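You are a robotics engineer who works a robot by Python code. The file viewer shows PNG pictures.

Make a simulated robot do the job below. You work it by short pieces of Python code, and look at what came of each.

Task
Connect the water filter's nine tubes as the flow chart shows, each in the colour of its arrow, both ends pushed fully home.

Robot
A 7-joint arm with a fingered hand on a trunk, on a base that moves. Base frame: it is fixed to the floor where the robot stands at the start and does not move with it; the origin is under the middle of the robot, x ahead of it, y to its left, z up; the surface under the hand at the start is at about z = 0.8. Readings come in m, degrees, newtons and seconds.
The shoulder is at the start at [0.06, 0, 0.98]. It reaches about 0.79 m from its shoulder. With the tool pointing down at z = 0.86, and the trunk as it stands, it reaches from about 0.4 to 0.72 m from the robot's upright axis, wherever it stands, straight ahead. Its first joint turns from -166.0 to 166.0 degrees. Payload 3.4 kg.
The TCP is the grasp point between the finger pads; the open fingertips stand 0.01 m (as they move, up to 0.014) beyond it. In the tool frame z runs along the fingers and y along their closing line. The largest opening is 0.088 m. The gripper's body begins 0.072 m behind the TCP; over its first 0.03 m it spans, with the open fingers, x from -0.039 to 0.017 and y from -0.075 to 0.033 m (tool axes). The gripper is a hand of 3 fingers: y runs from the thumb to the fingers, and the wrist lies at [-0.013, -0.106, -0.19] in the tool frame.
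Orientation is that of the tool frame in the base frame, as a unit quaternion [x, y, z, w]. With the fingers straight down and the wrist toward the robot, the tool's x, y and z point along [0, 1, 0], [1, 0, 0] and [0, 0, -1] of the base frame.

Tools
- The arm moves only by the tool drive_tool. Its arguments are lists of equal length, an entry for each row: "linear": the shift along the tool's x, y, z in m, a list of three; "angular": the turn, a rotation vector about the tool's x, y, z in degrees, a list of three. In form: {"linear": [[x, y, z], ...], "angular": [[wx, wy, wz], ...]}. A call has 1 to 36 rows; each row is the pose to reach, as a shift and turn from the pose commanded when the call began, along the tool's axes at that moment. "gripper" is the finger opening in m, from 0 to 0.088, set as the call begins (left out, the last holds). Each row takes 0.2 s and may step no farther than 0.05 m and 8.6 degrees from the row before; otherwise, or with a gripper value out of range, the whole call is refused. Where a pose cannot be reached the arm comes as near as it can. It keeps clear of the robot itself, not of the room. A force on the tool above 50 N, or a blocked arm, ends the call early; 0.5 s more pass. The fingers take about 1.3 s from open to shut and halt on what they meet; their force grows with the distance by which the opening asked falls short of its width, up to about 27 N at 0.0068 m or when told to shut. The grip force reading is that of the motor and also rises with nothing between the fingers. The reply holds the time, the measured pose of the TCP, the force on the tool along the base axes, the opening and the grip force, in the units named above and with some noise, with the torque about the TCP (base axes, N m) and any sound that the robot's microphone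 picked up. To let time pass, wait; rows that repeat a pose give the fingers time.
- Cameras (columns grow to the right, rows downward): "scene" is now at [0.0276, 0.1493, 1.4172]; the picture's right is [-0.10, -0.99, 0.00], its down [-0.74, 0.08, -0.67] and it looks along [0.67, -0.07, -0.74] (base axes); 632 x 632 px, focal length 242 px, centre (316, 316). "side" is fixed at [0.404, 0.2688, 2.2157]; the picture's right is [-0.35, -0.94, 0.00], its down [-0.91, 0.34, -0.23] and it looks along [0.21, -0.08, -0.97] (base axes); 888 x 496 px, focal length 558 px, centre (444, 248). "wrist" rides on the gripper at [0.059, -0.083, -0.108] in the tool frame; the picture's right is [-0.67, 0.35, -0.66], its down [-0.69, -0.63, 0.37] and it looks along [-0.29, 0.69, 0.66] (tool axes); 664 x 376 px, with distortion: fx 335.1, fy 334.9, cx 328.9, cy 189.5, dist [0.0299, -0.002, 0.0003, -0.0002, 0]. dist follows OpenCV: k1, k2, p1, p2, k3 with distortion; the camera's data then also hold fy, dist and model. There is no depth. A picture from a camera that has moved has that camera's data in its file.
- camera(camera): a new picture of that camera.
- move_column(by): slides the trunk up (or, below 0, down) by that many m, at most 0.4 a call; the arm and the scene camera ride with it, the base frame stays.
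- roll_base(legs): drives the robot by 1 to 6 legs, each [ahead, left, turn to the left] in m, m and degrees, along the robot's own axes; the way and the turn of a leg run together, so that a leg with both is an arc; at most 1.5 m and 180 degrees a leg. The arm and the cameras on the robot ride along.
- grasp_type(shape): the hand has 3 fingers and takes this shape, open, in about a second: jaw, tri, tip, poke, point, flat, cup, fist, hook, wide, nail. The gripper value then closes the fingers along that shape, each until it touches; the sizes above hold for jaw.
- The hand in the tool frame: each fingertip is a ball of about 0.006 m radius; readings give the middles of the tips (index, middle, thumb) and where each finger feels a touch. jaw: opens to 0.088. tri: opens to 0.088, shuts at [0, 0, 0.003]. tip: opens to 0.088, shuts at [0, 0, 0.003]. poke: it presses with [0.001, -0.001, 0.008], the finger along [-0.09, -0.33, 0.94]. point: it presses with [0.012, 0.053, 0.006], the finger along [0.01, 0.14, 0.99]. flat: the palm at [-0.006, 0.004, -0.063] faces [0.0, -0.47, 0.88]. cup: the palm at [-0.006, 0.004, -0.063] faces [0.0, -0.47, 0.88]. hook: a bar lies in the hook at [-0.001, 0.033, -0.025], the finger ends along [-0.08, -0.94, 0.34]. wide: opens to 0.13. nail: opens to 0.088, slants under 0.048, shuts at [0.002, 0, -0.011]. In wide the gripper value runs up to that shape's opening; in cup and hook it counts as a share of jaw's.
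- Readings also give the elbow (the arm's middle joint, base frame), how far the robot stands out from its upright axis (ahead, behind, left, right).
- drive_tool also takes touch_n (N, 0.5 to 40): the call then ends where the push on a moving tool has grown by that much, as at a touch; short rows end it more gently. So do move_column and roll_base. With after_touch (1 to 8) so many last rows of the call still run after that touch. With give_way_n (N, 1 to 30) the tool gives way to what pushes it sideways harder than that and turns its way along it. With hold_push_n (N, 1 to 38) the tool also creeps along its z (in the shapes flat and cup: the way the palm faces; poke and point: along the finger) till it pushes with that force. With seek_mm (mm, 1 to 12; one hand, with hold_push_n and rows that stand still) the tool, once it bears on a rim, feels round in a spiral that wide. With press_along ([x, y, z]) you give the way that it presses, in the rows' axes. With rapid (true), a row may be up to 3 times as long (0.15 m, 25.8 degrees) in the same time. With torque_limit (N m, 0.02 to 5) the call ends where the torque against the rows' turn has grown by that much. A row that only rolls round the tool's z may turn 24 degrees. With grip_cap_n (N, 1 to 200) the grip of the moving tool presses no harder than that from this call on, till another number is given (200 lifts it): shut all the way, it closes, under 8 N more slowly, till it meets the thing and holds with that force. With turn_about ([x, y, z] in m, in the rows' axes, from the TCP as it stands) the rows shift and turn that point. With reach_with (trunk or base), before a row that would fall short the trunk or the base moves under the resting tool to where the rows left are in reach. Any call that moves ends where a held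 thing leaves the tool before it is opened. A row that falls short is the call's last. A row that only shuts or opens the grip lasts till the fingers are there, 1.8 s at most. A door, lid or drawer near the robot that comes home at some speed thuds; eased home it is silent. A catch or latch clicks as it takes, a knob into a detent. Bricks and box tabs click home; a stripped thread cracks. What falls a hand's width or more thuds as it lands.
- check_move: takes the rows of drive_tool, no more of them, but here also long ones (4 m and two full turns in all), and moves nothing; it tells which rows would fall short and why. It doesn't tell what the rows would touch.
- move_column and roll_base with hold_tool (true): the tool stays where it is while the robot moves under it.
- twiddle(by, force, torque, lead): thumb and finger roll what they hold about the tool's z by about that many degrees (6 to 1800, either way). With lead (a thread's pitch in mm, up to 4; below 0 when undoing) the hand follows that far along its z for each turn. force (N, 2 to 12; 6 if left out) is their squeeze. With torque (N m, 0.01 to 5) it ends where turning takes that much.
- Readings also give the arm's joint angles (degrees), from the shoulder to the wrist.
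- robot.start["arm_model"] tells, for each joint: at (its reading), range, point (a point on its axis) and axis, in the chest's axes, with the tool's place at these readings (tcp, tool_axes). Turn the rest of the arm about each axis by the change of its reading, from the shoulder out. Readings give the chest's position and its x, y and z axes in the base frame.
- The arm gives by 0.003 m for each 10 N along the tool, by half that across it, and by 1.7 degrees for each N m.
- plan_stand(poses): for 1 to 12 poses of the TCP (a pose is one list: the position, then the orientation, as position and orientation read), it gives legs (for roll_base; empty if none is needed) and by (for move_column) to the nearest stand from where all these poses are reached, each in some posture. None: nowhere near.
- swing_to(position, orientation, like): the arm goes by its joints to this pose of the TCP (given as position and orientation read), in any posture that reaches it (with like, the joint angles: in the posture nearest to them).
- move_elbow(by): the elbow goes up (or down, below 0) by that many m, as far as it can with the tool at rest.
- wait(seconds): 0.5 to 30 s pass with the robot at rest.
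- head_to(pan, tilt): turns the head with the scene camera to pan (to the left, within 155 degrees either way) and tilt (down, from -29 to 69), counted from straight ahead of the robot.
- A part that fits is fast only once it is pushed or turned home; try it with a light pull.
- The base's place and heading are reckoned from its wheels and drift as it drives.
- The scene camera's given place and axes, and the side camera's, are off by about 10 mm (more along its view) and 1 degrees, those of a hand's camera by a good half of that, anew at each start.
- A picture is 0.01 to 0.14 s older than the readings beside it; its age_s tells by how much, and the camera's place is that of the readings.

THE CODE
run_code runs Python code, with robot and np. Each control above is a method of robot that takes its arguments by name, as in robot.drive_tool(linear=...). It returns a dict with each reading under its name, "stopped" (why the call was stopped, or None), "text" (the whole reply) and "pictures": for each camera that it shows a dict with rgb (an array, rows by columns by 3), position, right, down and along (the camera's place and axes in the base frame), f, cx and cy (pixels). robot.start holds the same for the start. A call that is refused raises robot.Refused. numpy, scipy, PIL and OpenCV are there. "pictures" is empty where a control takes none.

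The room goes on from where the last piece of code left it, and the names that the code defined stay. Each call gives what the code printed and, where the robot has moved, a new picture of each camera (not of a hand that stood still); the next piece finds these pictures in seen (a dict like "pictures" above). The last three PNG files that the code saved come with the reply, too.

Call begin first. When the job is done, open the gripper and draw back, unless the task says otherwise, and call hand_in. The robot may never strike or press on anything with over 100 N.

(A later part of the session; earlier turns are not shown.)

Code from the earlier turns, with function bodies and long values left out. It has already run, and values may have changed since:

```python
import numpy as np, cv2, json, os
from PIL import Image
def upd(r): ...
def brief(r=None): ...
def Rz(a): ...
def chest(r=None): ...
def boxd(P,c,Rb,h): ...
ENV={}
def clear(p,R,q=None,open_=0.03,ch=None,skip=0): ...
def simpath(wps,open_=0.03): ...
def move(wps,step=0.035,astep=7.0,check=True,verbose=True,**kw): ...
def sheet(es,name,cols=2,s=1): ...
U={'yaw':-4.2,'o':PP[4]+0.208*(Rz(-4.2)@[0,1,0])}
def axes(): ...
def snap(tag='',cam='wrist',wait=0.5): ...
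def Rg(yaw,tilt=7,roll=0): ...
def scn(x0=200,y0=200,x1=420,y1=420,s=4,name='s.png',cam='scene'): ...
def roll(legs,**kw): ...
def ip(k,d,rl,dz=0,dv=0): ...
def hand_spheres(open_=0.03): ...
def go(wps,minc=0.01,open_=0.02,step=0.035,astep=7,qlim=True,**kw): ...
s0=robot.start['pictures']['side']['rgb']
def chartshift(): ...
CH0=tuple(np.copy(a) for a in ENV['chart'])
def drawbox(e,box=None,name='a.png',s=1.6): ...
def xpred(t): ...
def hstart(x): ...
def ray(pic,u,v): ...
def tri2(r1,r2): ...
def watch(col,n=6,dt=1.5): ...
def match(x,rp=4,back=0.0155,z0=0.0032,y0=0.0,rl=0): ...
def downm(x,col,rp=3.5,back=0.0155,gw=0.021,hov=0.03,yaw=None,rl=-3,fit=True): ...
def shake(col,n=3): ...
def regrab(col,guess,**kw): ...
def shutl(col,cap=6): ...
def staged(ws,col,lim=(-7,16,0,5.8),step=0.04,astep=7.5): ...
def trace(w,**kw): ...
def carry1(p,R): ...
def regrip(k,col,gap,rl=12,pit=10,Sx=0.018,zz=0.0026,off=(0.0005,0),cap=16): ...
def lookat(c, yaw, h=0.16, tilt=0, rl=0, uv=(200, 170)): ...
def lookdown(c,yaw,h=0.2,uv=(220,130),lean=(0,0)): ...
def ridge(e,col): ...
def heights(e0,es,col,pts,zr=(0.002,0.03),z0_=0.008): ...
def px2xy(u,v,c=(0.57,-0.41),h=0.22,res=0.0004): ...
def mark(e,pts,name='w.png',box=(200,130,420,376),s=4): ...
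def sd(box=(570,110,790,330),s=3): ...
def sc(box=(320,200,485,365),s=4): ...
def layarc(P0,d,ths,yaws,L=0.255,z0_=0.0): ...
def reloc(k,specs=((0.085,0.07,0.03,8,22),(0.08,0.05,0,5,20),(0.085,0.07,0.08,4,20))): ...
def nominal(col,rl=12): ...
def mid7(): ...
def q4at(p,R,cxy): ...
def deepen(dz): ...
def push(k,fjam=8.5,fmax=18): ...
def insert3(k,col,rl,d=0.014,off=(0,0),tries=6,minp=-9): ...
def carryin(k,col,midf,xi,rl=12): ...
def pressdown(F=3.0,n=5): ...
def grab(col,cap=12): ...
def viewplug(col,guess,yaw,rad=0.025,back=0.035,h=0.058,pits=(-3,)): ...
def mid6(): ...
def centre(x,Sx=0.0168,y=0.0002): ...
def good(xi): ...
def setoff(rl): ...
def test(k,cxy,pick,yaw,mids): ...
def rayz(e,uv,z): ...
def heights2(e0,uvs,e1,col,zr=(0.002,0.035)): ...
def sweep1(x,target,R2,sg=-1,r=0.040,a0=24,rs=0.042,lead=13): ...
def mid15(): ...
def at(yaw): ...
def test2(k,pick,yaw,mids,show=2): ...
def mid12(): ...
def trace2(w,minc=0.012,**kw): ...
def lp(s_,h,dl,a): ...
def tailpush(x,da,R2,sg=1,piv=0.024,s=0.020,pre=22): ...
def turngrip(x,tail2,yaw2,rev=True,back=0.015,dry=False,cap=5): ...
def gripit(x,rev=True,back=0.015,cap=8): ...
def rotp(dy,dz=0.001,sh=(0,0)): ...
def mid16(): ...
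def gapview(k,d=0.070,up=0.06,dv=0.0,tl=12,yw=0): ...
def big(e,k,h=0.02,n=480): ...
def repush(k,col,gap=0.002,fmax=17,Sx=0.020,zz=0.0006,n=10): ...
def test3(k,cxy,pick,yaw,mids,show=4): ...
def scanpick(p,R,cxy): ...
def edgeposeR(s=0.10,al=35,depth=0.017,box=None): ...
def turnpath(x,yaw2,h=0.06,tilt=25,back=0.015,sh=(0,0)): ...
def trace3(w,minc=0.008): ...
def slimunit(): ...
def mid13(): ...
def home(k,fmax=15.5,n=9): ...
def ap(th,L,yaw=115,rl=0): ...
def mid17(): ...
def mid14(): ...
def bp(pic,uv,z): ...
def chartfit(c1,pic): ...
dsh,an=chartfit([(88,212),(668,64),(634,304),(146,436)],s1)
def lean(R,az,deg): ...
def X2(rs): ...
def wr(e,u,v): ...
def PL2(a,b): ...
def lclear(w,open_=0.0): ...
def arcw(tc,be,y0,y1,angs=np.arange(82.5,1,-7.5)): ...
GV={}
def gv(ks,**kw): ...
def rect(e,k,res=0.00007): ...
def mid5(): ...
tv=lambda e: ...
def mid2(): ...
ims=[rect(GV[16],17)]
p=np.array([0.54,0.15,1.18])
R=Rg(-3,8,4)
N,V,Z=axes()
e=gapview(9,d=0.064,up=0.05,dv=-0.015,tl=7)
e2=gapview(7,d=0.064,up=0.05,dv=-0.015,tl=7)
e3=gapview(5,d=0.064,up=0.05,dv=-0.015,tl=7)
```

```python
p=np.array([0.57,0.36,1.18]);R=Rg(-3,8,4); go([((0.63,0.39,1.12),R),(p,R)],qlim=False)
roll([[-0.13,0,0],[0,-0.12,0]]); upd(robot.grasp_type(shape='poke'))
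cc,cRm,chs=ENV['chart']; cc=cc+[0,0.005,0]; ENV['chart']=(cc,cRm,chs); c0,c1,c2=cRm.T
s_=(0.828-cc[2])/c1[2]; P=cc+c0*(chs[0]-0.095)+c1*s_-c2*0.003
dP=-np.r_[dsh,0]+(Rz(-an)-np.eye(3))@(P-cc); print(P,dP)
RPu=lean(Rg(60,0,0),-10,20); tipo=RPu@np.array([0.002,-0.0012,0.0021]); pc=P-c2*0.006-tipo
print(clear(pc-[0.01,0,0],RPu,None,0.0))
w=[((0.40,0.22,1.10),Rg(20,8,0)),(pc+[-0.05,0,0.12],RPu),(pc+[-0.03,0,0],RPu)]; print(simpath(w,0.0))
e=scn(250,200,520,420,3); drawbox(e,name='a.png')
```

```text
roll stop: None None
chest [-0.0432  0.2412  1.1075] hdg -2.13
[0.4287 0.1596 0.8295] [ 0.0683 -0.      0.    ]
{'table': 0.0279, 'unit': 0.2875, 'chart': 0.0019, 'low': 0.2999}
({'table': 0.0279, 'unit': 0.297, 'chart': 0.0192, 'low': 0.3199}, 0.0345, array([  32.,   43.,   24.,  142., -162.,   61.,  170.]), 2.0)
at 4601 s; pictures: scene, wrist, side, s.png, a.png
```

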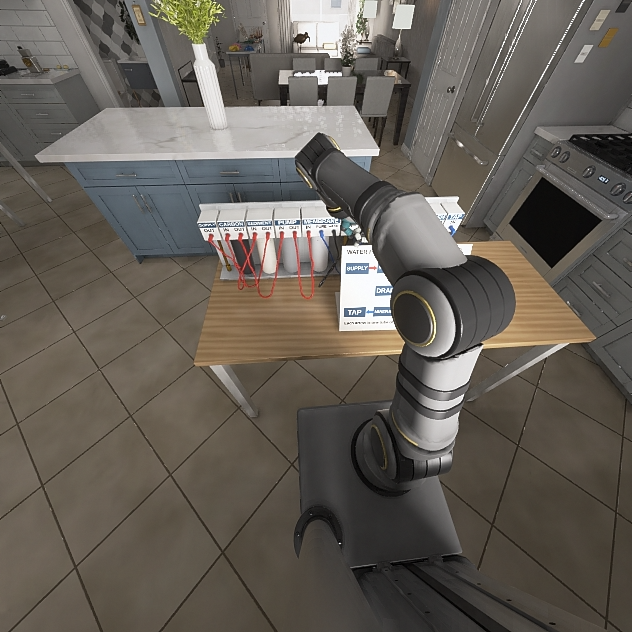

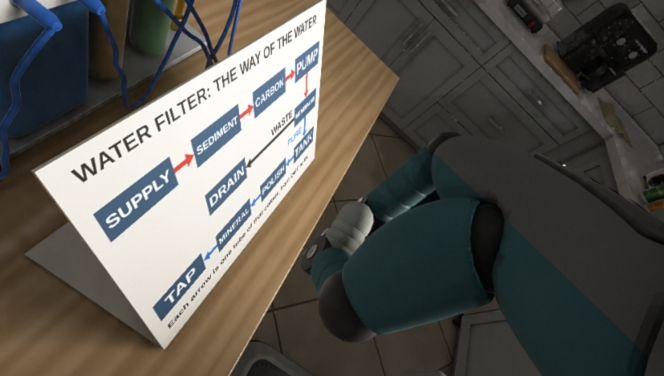

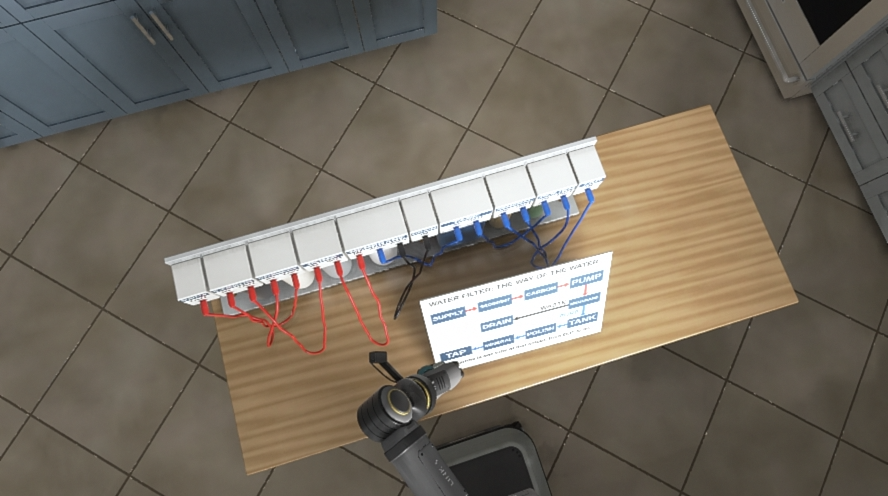

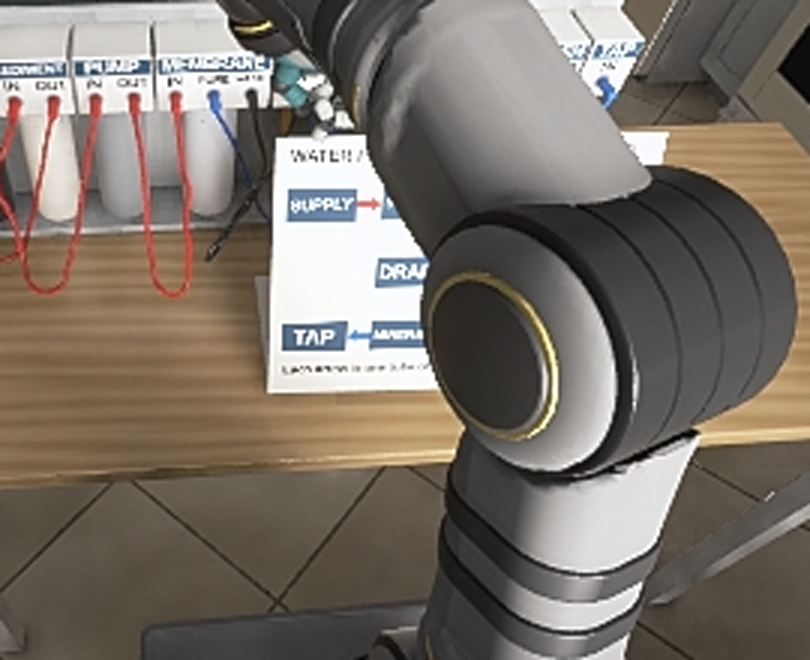

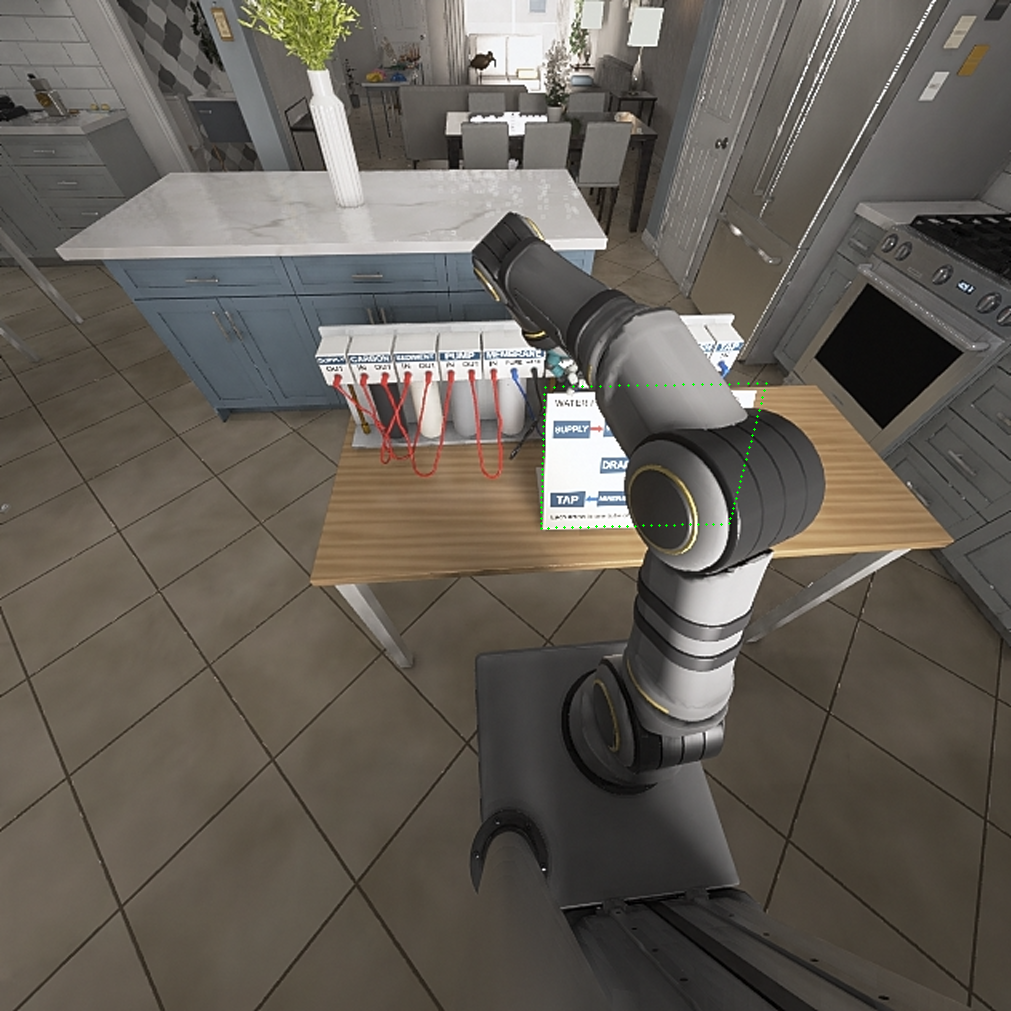

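```python
for yw in (10,25,40):
    for ln in (5,12,20):
        RPu=lean(Rg(yw,0,0),0,ln); tipo=RPu@np.array([0.002,-0.0012,0.0021]); pc=P-c2*0.006-tipo
        C,rad=hand_spheres(0.0); Pp=pc+C@RPu.T; dd_=boxd(Pp,*ENV['chart'])-rad; far=C[:,2]<-0.03
        w=[((0.40,0.22,1.10),Rg(10,8,0)),(pc+[-0.03,0,0.12],RPu),(pc+[-0.022,0,0],RPu)]; s=simpath(w,0.0)
        print(yw,ln,'body clr %.3f'%dd_[far].min(),s[1:],s[0]['chart'])
```

```text
10 5 body clr 0.014 (0.0, array([ -3.,  37.,   3., 120., -75.,  41., 152.]), 19.9) 0.0135
10 12 body clr 0.019 (0.0, array([ -3.,  36.,   4., 125., -89.,  39., 169.]), 2.7) 0.0137
10 20 body clr 0.024 (0.0002, array([-62.,  59., -54., 130., -56.,   0., 170.]), 2.0) 0.0141
25 5 body clr 0.010 (0.0, array([ -1.,  35.,   3., 126., -95.,  35., 156.]), 15.6) 0.0123
25 12 body clr 0.015 (0.0001, array([  17.,   38.,   21.,  130., -113.,   47.,  170.]), 2.0) 0.0127
25 20 body clr 0.020 (0.0002, array([  47.,   54.,   47.,  134., -132.,   71.,  170.]), 2.0) 0.0132
40 5 body clr 0.006 (0.0001, array([   4.,   33.,    5.,  131., -118.,   33.,  162.]), 9.8) 0.0115
40 12 body clr 0.011 (0.0002, array([  24.,   37.,   23.,  135., -132.,   47.,  169.]), 2.0) 0.012
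40 20 body clr 0.017 (0.0043, array([  42.,   48.,   38.,  138., -145.,   64.,  170.]), 2.0) 0.0126
at 4601 s; pictures: none, as the robot has not moved
```

```python
RPu=lean(Rg(6,0,0),0,6); tipo=RPu@np.array([0.002,-0.0012,0.0021]); pc=P-c2*0.006-tipo
w=[((0.40,0.22,1.10),Rg(6,8,0)),(pc+[-0.035,0,0.12],RPu),(pc+[-0.025,0,0],RPu)]; go(w,minc=0.008,open_=0.0,qlim=False); e0=snap()
r=move([(pc+[0.035,0,0],RPu)],step=0.005,touch_n=5); print(r.get('touch')); e1=snap()
def cmp_():
    s1=robot.camera(camera='side')['pictures']['side']; b=cv2.resize(s1['rgb'][230:400,390:640],None,fx=3,fy=3,interpolation=cv2.INTER_CUBIC).copy()
    cv2.polylines(b,[np.array([(86,94),(682,48),(613,296),(111,337)],np.int32)],True,(0,200,0),1,cv2.LINE_AA); Image.fromarray(b).save('b.png'); return s1
cmp_(); sheet([e0,e1],'a.png',2)
```

```text
t 4607.3 p [0.457  0.1595 0.8365] x [0.99  0.102 0.097] z [ 0.098 -0.007 -0.995] F [-1.7, 0.6, 2.0] w 0.0003 gf 0.0 q [-1.6, 44.9, 4.8, 103.9, -65.8, 45.9, 142.8] stop None
[[0.0039, 0.0028, 0.0086], None, None]
at 4608 s; pictures: scene, wrist, side, b.png, a.png
```

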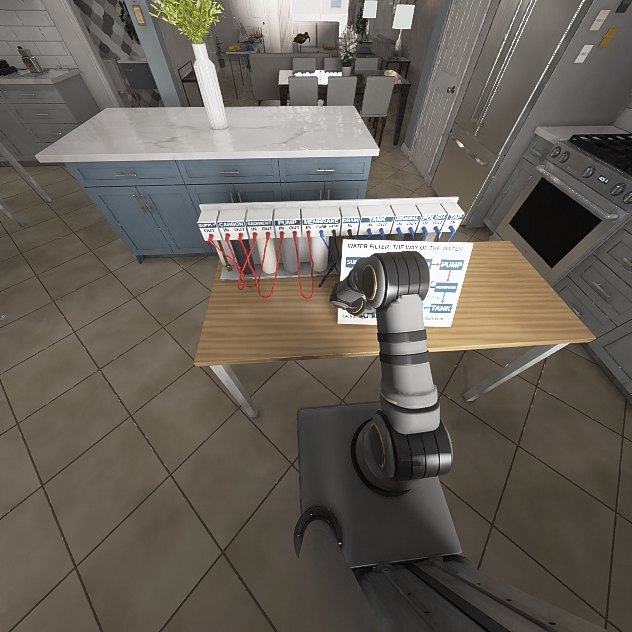

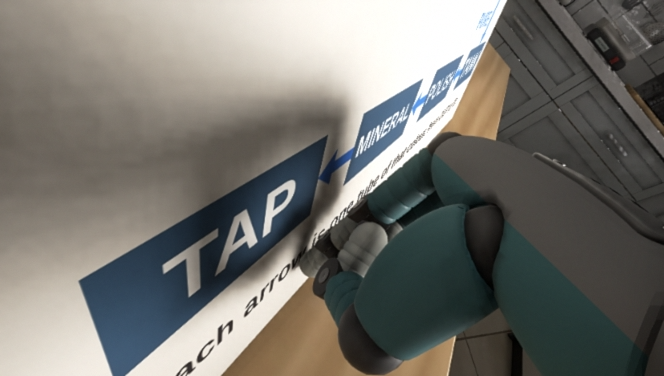

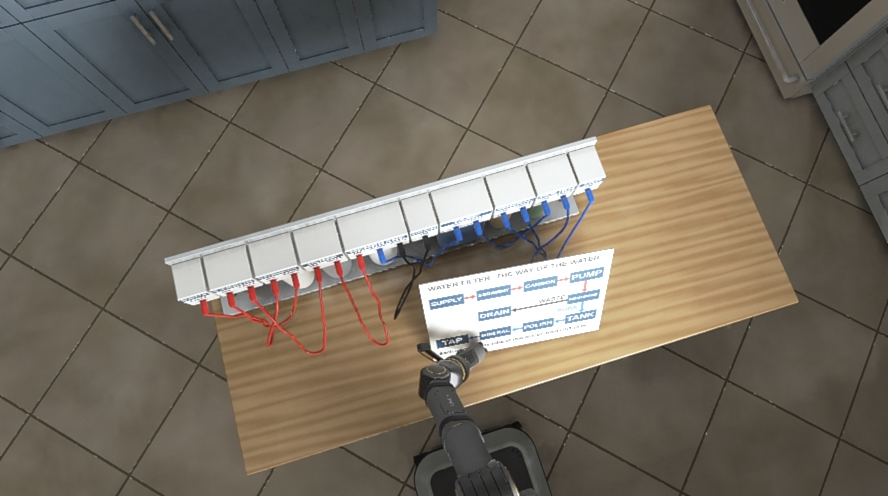

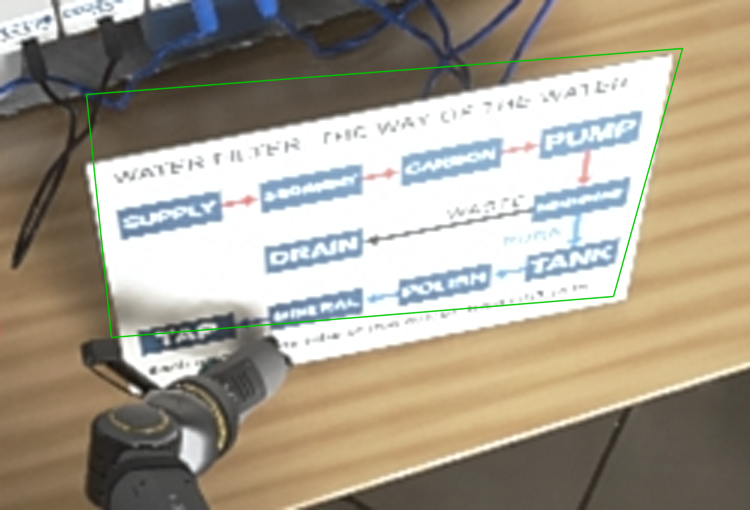

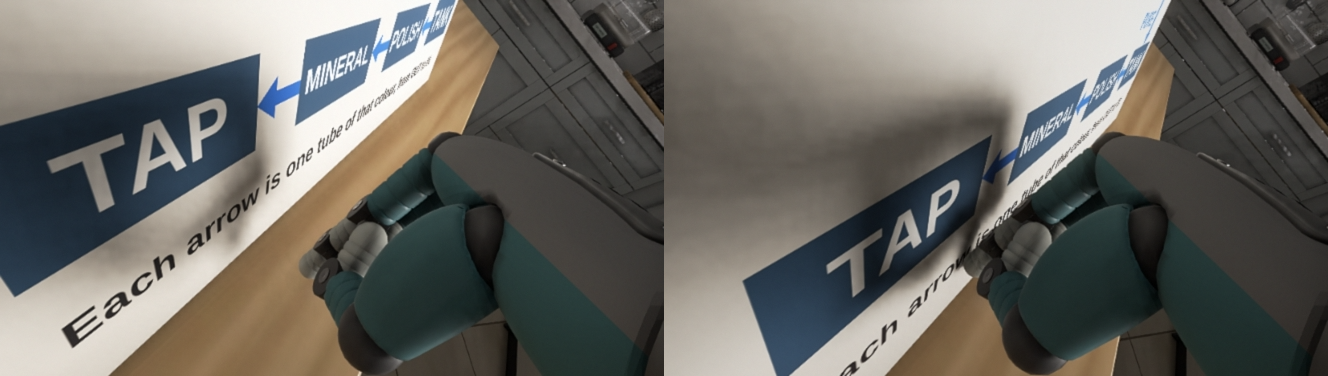

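```python
r=move([(pc+[0.067,0,0],RPu)],step=0.005,touch_n=5); print(r.get('touch')); cmp_();
```

```text
t 4609.7 p [0.4881 0.1568 0.8337] x [0.989 0.104 0.11 ] z [ 0.11   0.004 -0.994] F [-0.9, -0.1, 1.2] w 0.0003 gf 0.1 q [-0.8, 49.2, 5.4, 95.5, -63.6, 47.3, 138.2] stop None
[[0.0036, 0.0033, 0.0091], None, None]
at 4610 s; pictures: scene, wrist, side, b.png
```

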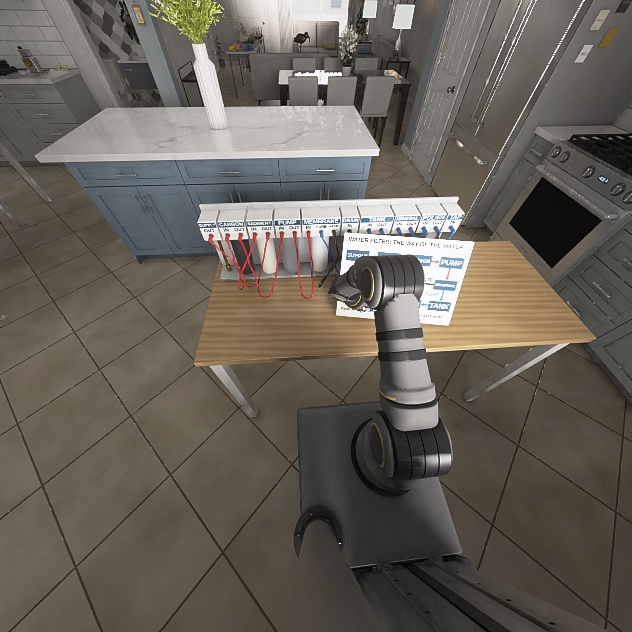

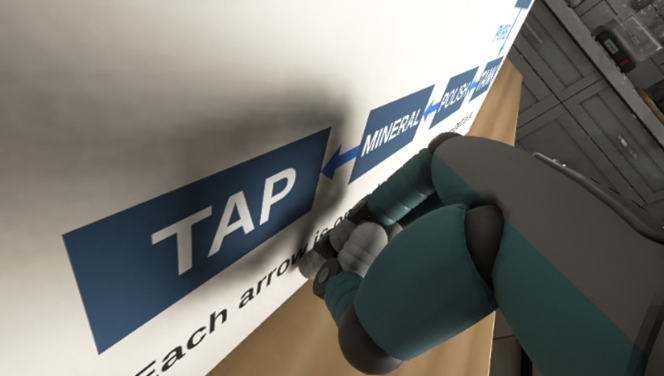

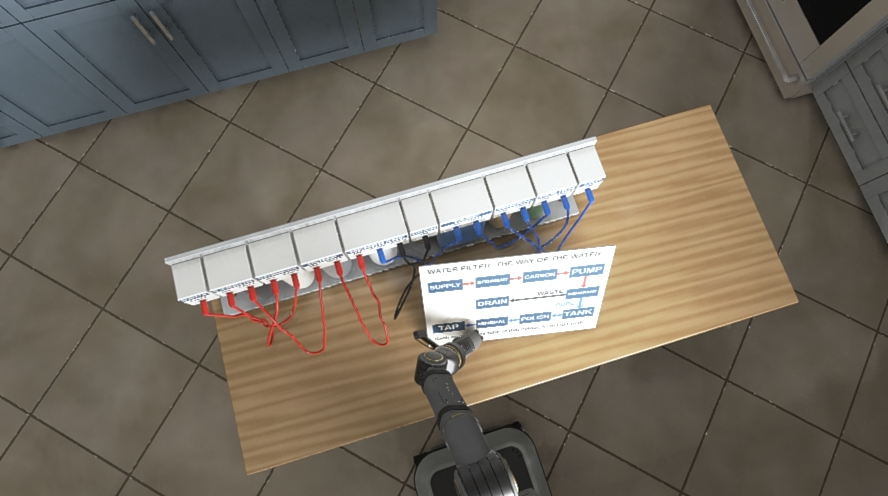

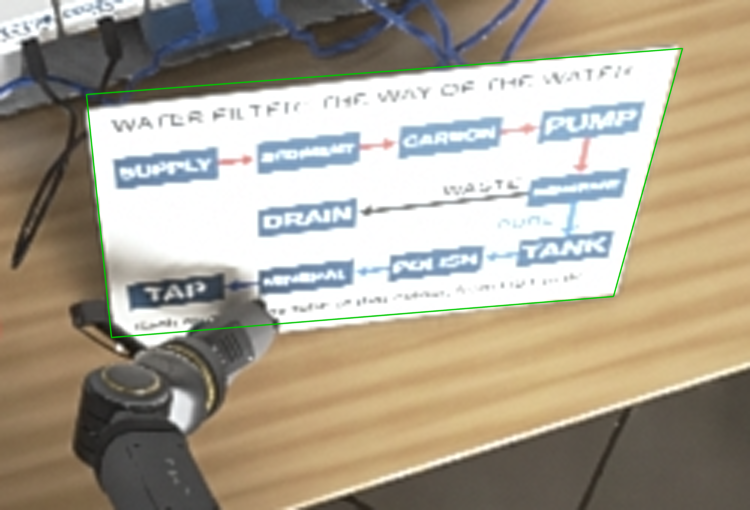

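```python
r=move([(pc+[0.0735,0,0],RPu)],step=0.003,touch_n=5)
ENV['chart']=(CH0[0]+[0.002,-0.008,0],CH0[1],CH0[2])
move([(pc+[0.03,0,0.005],RPu),(pc+[0.0,0.02,0.12],RPu),((0.40,0.25,1.12),Rg(0,8,0))],step=0.02)
cmp_(); print(chartshift())
```

```text
t 4611.0 p [0.4954 0.1585 0.8333] x [0.989 0.112 0.101] z [ 0.102 -0.    -0.995] F [0.1, 0.6, 0.4] w 0.0003 gf 0.1 q [-0.7, 50.3, 5.9, 93.3, -62.7, 48.1, 136.2] stop None
t 4616.1 p [0.3996 0.2522 1.12  ] x [0.99  0.    0.138] z [ 0.138 -0.002 -0.99 ] F [-0.2, 0.5, -0.3] w 0.0003 gf 0.2 q [-6.3, 5.1, 15.8, 102.1, -38.9, 82.6, 121.2] stop None
[(0.95, 1.0, 2.4), (0.94, -0.5, -1.9), (0.94, 0.5, -1.9)]
at 4616 s; pictures: scene, wrist, side, b.png
```

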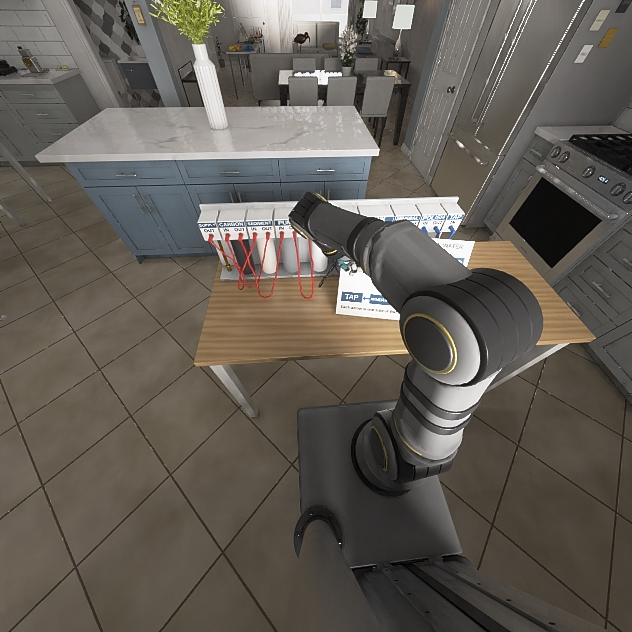

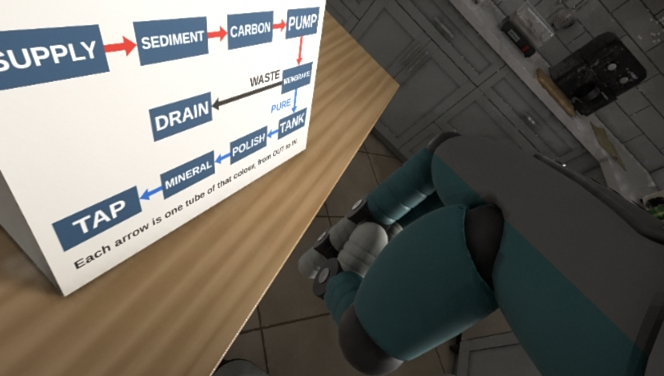

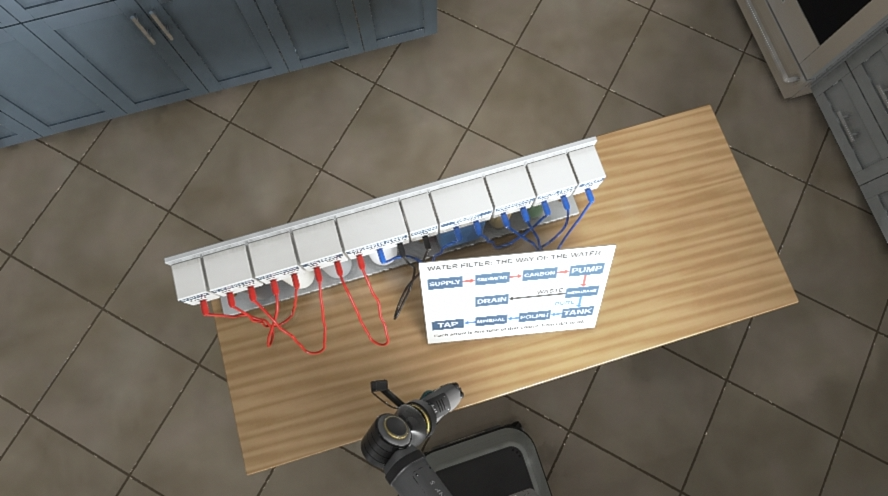

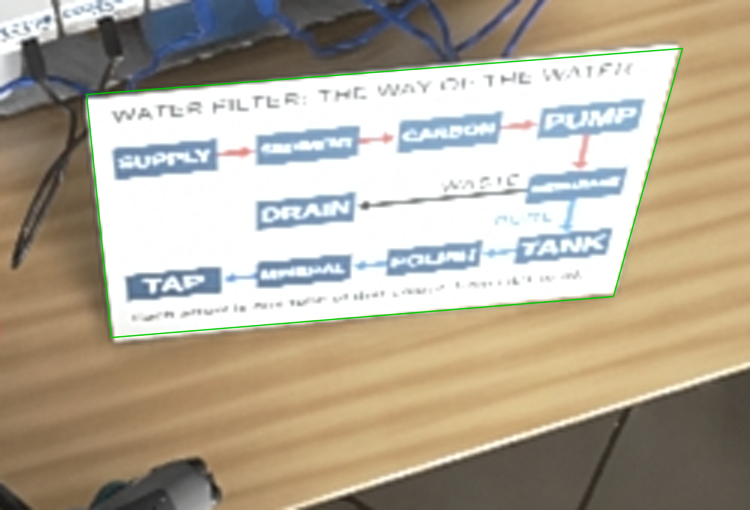

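```python
go([((0.42,0.24,1.20),Rg(0,8,0))],qlim=False); upd(robot.grasp_type(shape='jaw'))
roll([[0.09,-0.12,0]]); ims=[]
for p,R in (((0.585,0.0,1.17),Rg(12,14,0)),((0.58,0.20,1.18),Rg(14,14,0))):
    go([(np.array(p),R)],open_=0.088,qlim=False); ims.append(snap(wait=0.5))
sheet(ims,'a.png',1,1.7)
go([((0.46,0.14,1.22),Rg(0,8,0))],open_=0.088,qlim=False); roll([[-0.20,0,0]]); upd(robot.wait(seconds=5))
s1=robot.camera(camera='side')['pictures']['side']['rgb']; sheet([s0[90:490,140:820],s1[90:490,140:820]],'b.png',1,1.6); brief()
```

```text
roll stop: None None
chest [0.0397 0.1195 1.1088] hdg -1.50
roll stop: None None
chest [-0.1571  0.1235  1.107 ] hdg -1.50
t 4642.1 p [0.2637 0.1451 1.2176] x [ 0.989 -0.     0.146] z [ 0.146  0.004 -0.989] F [0.2, -0.5, -0.9] w 0.0804 gf 0.1 q [-11.5, -0.2, 11.7, 89.9, -37.1, 96.7, 112.1] stop None
at 4643 s; pictures: scene, wrist, side, a.png, b.png
```

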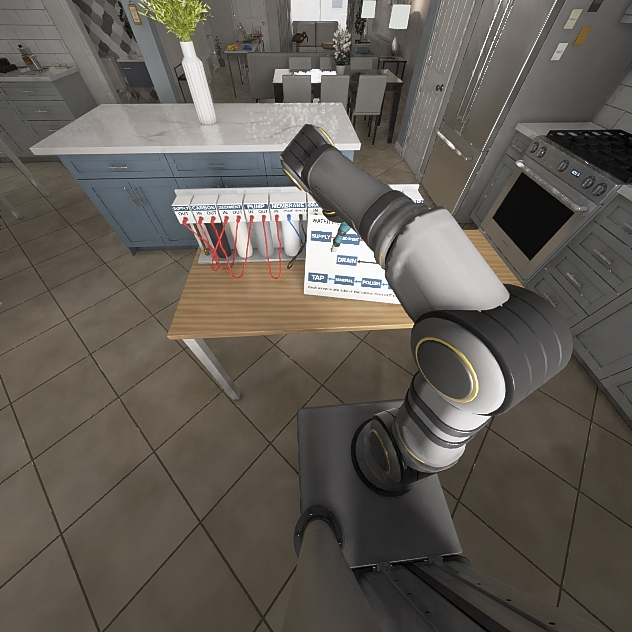

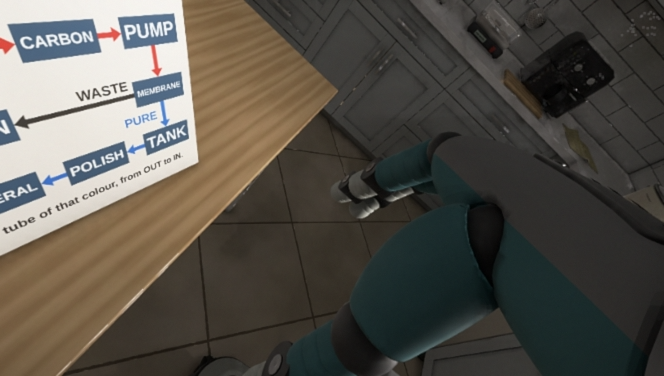

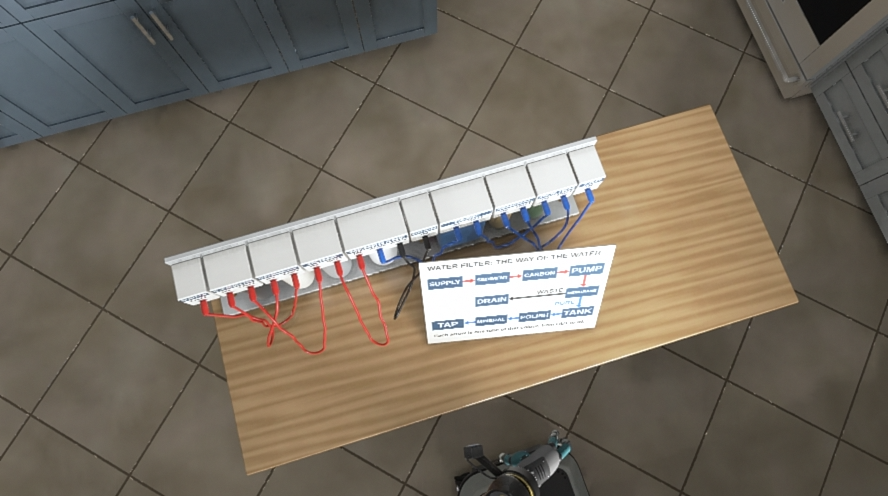

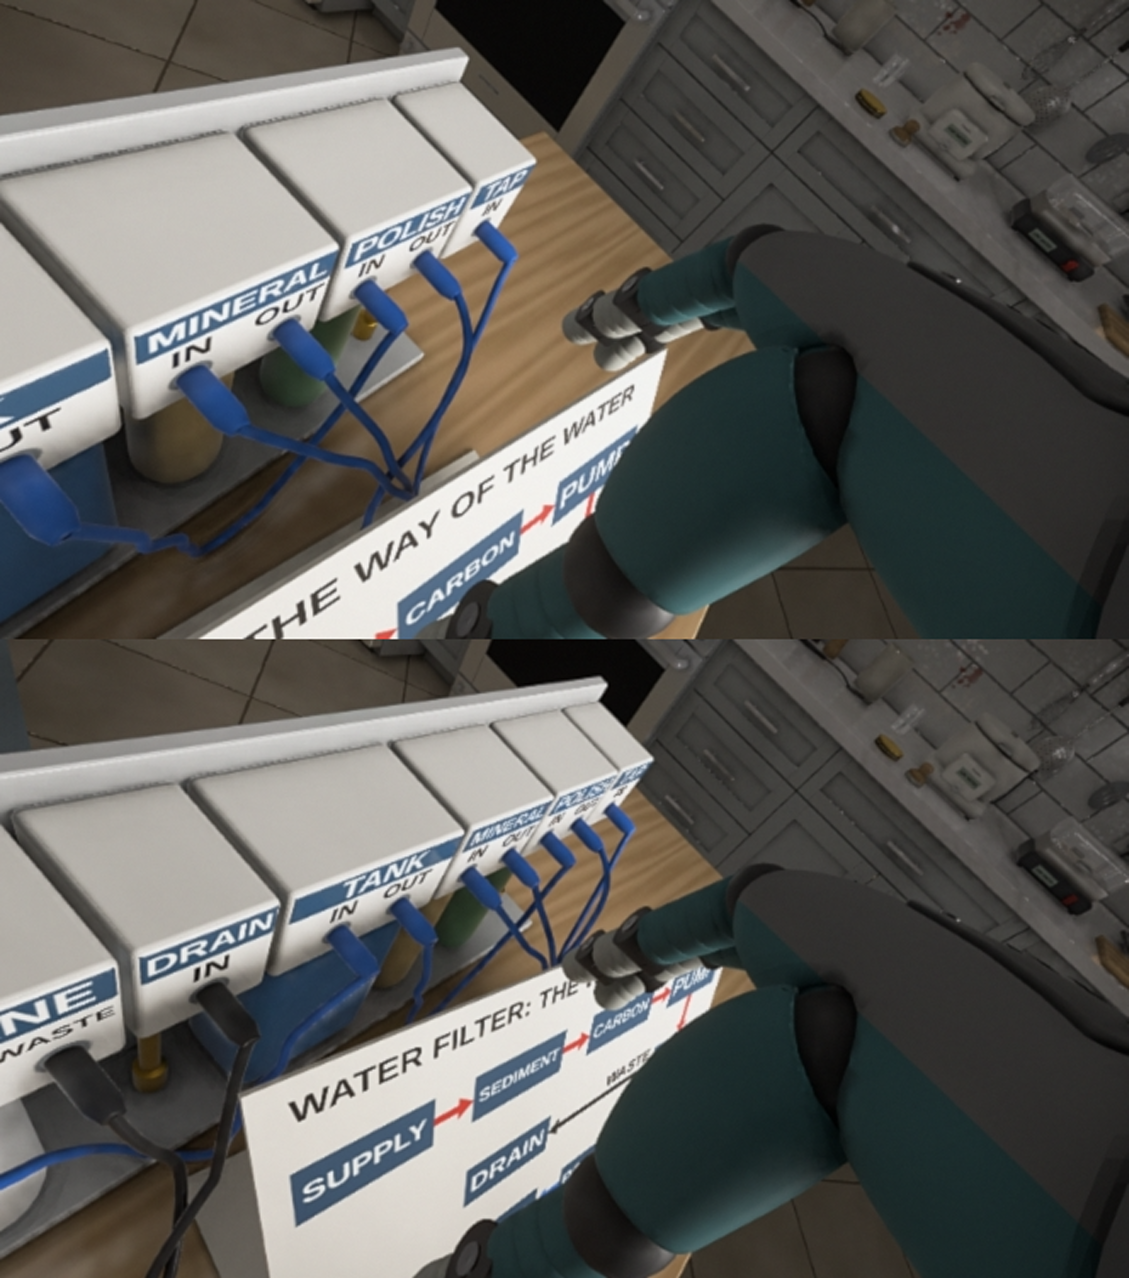

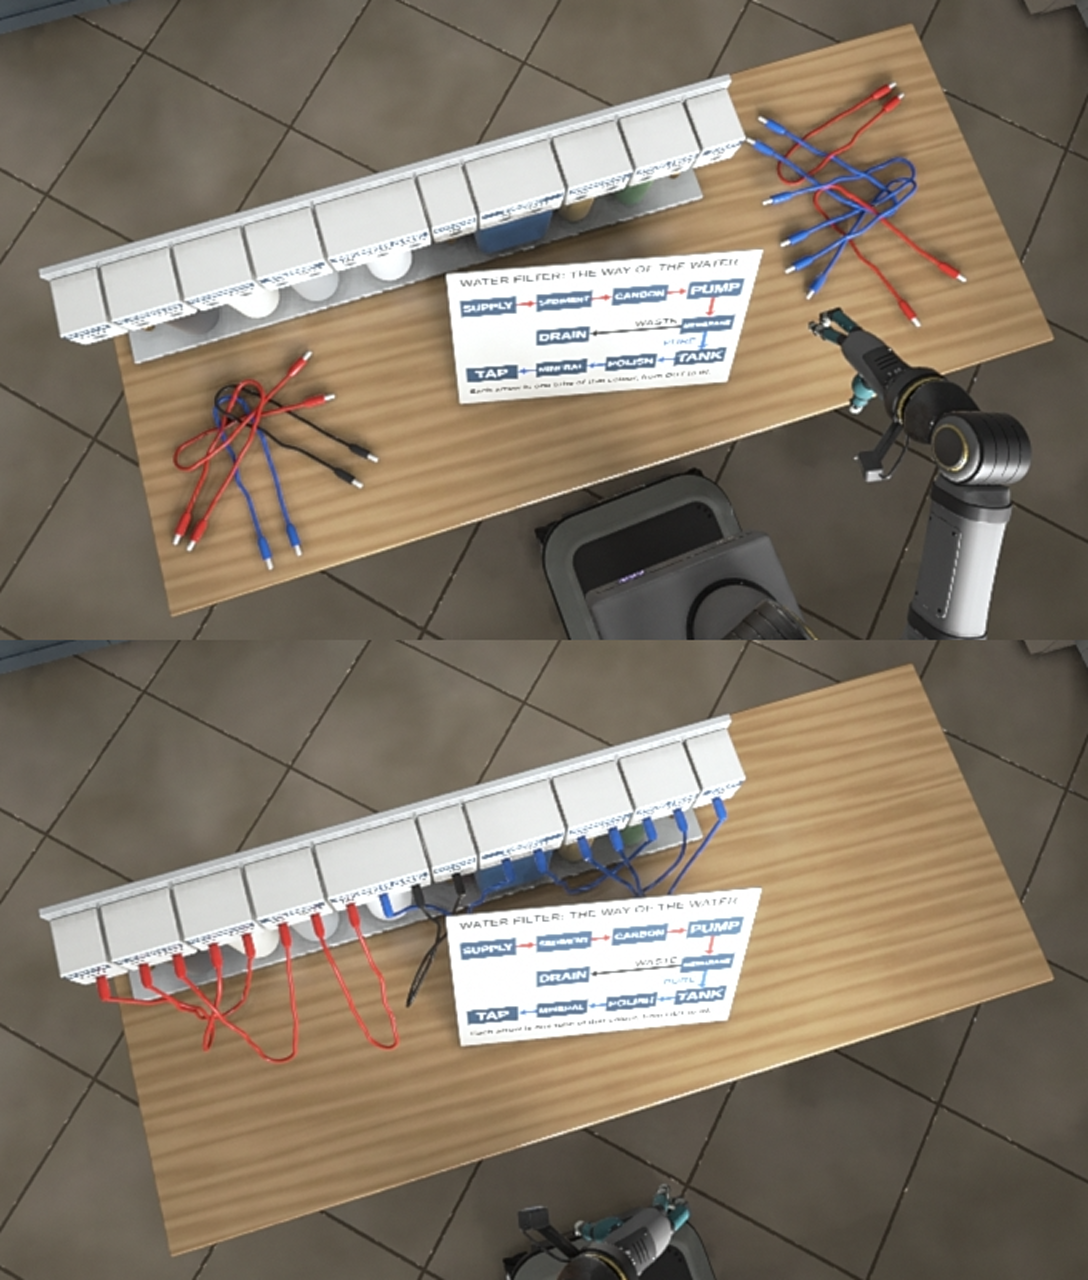

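Request:
hand_in()

```text
Handed in.
```

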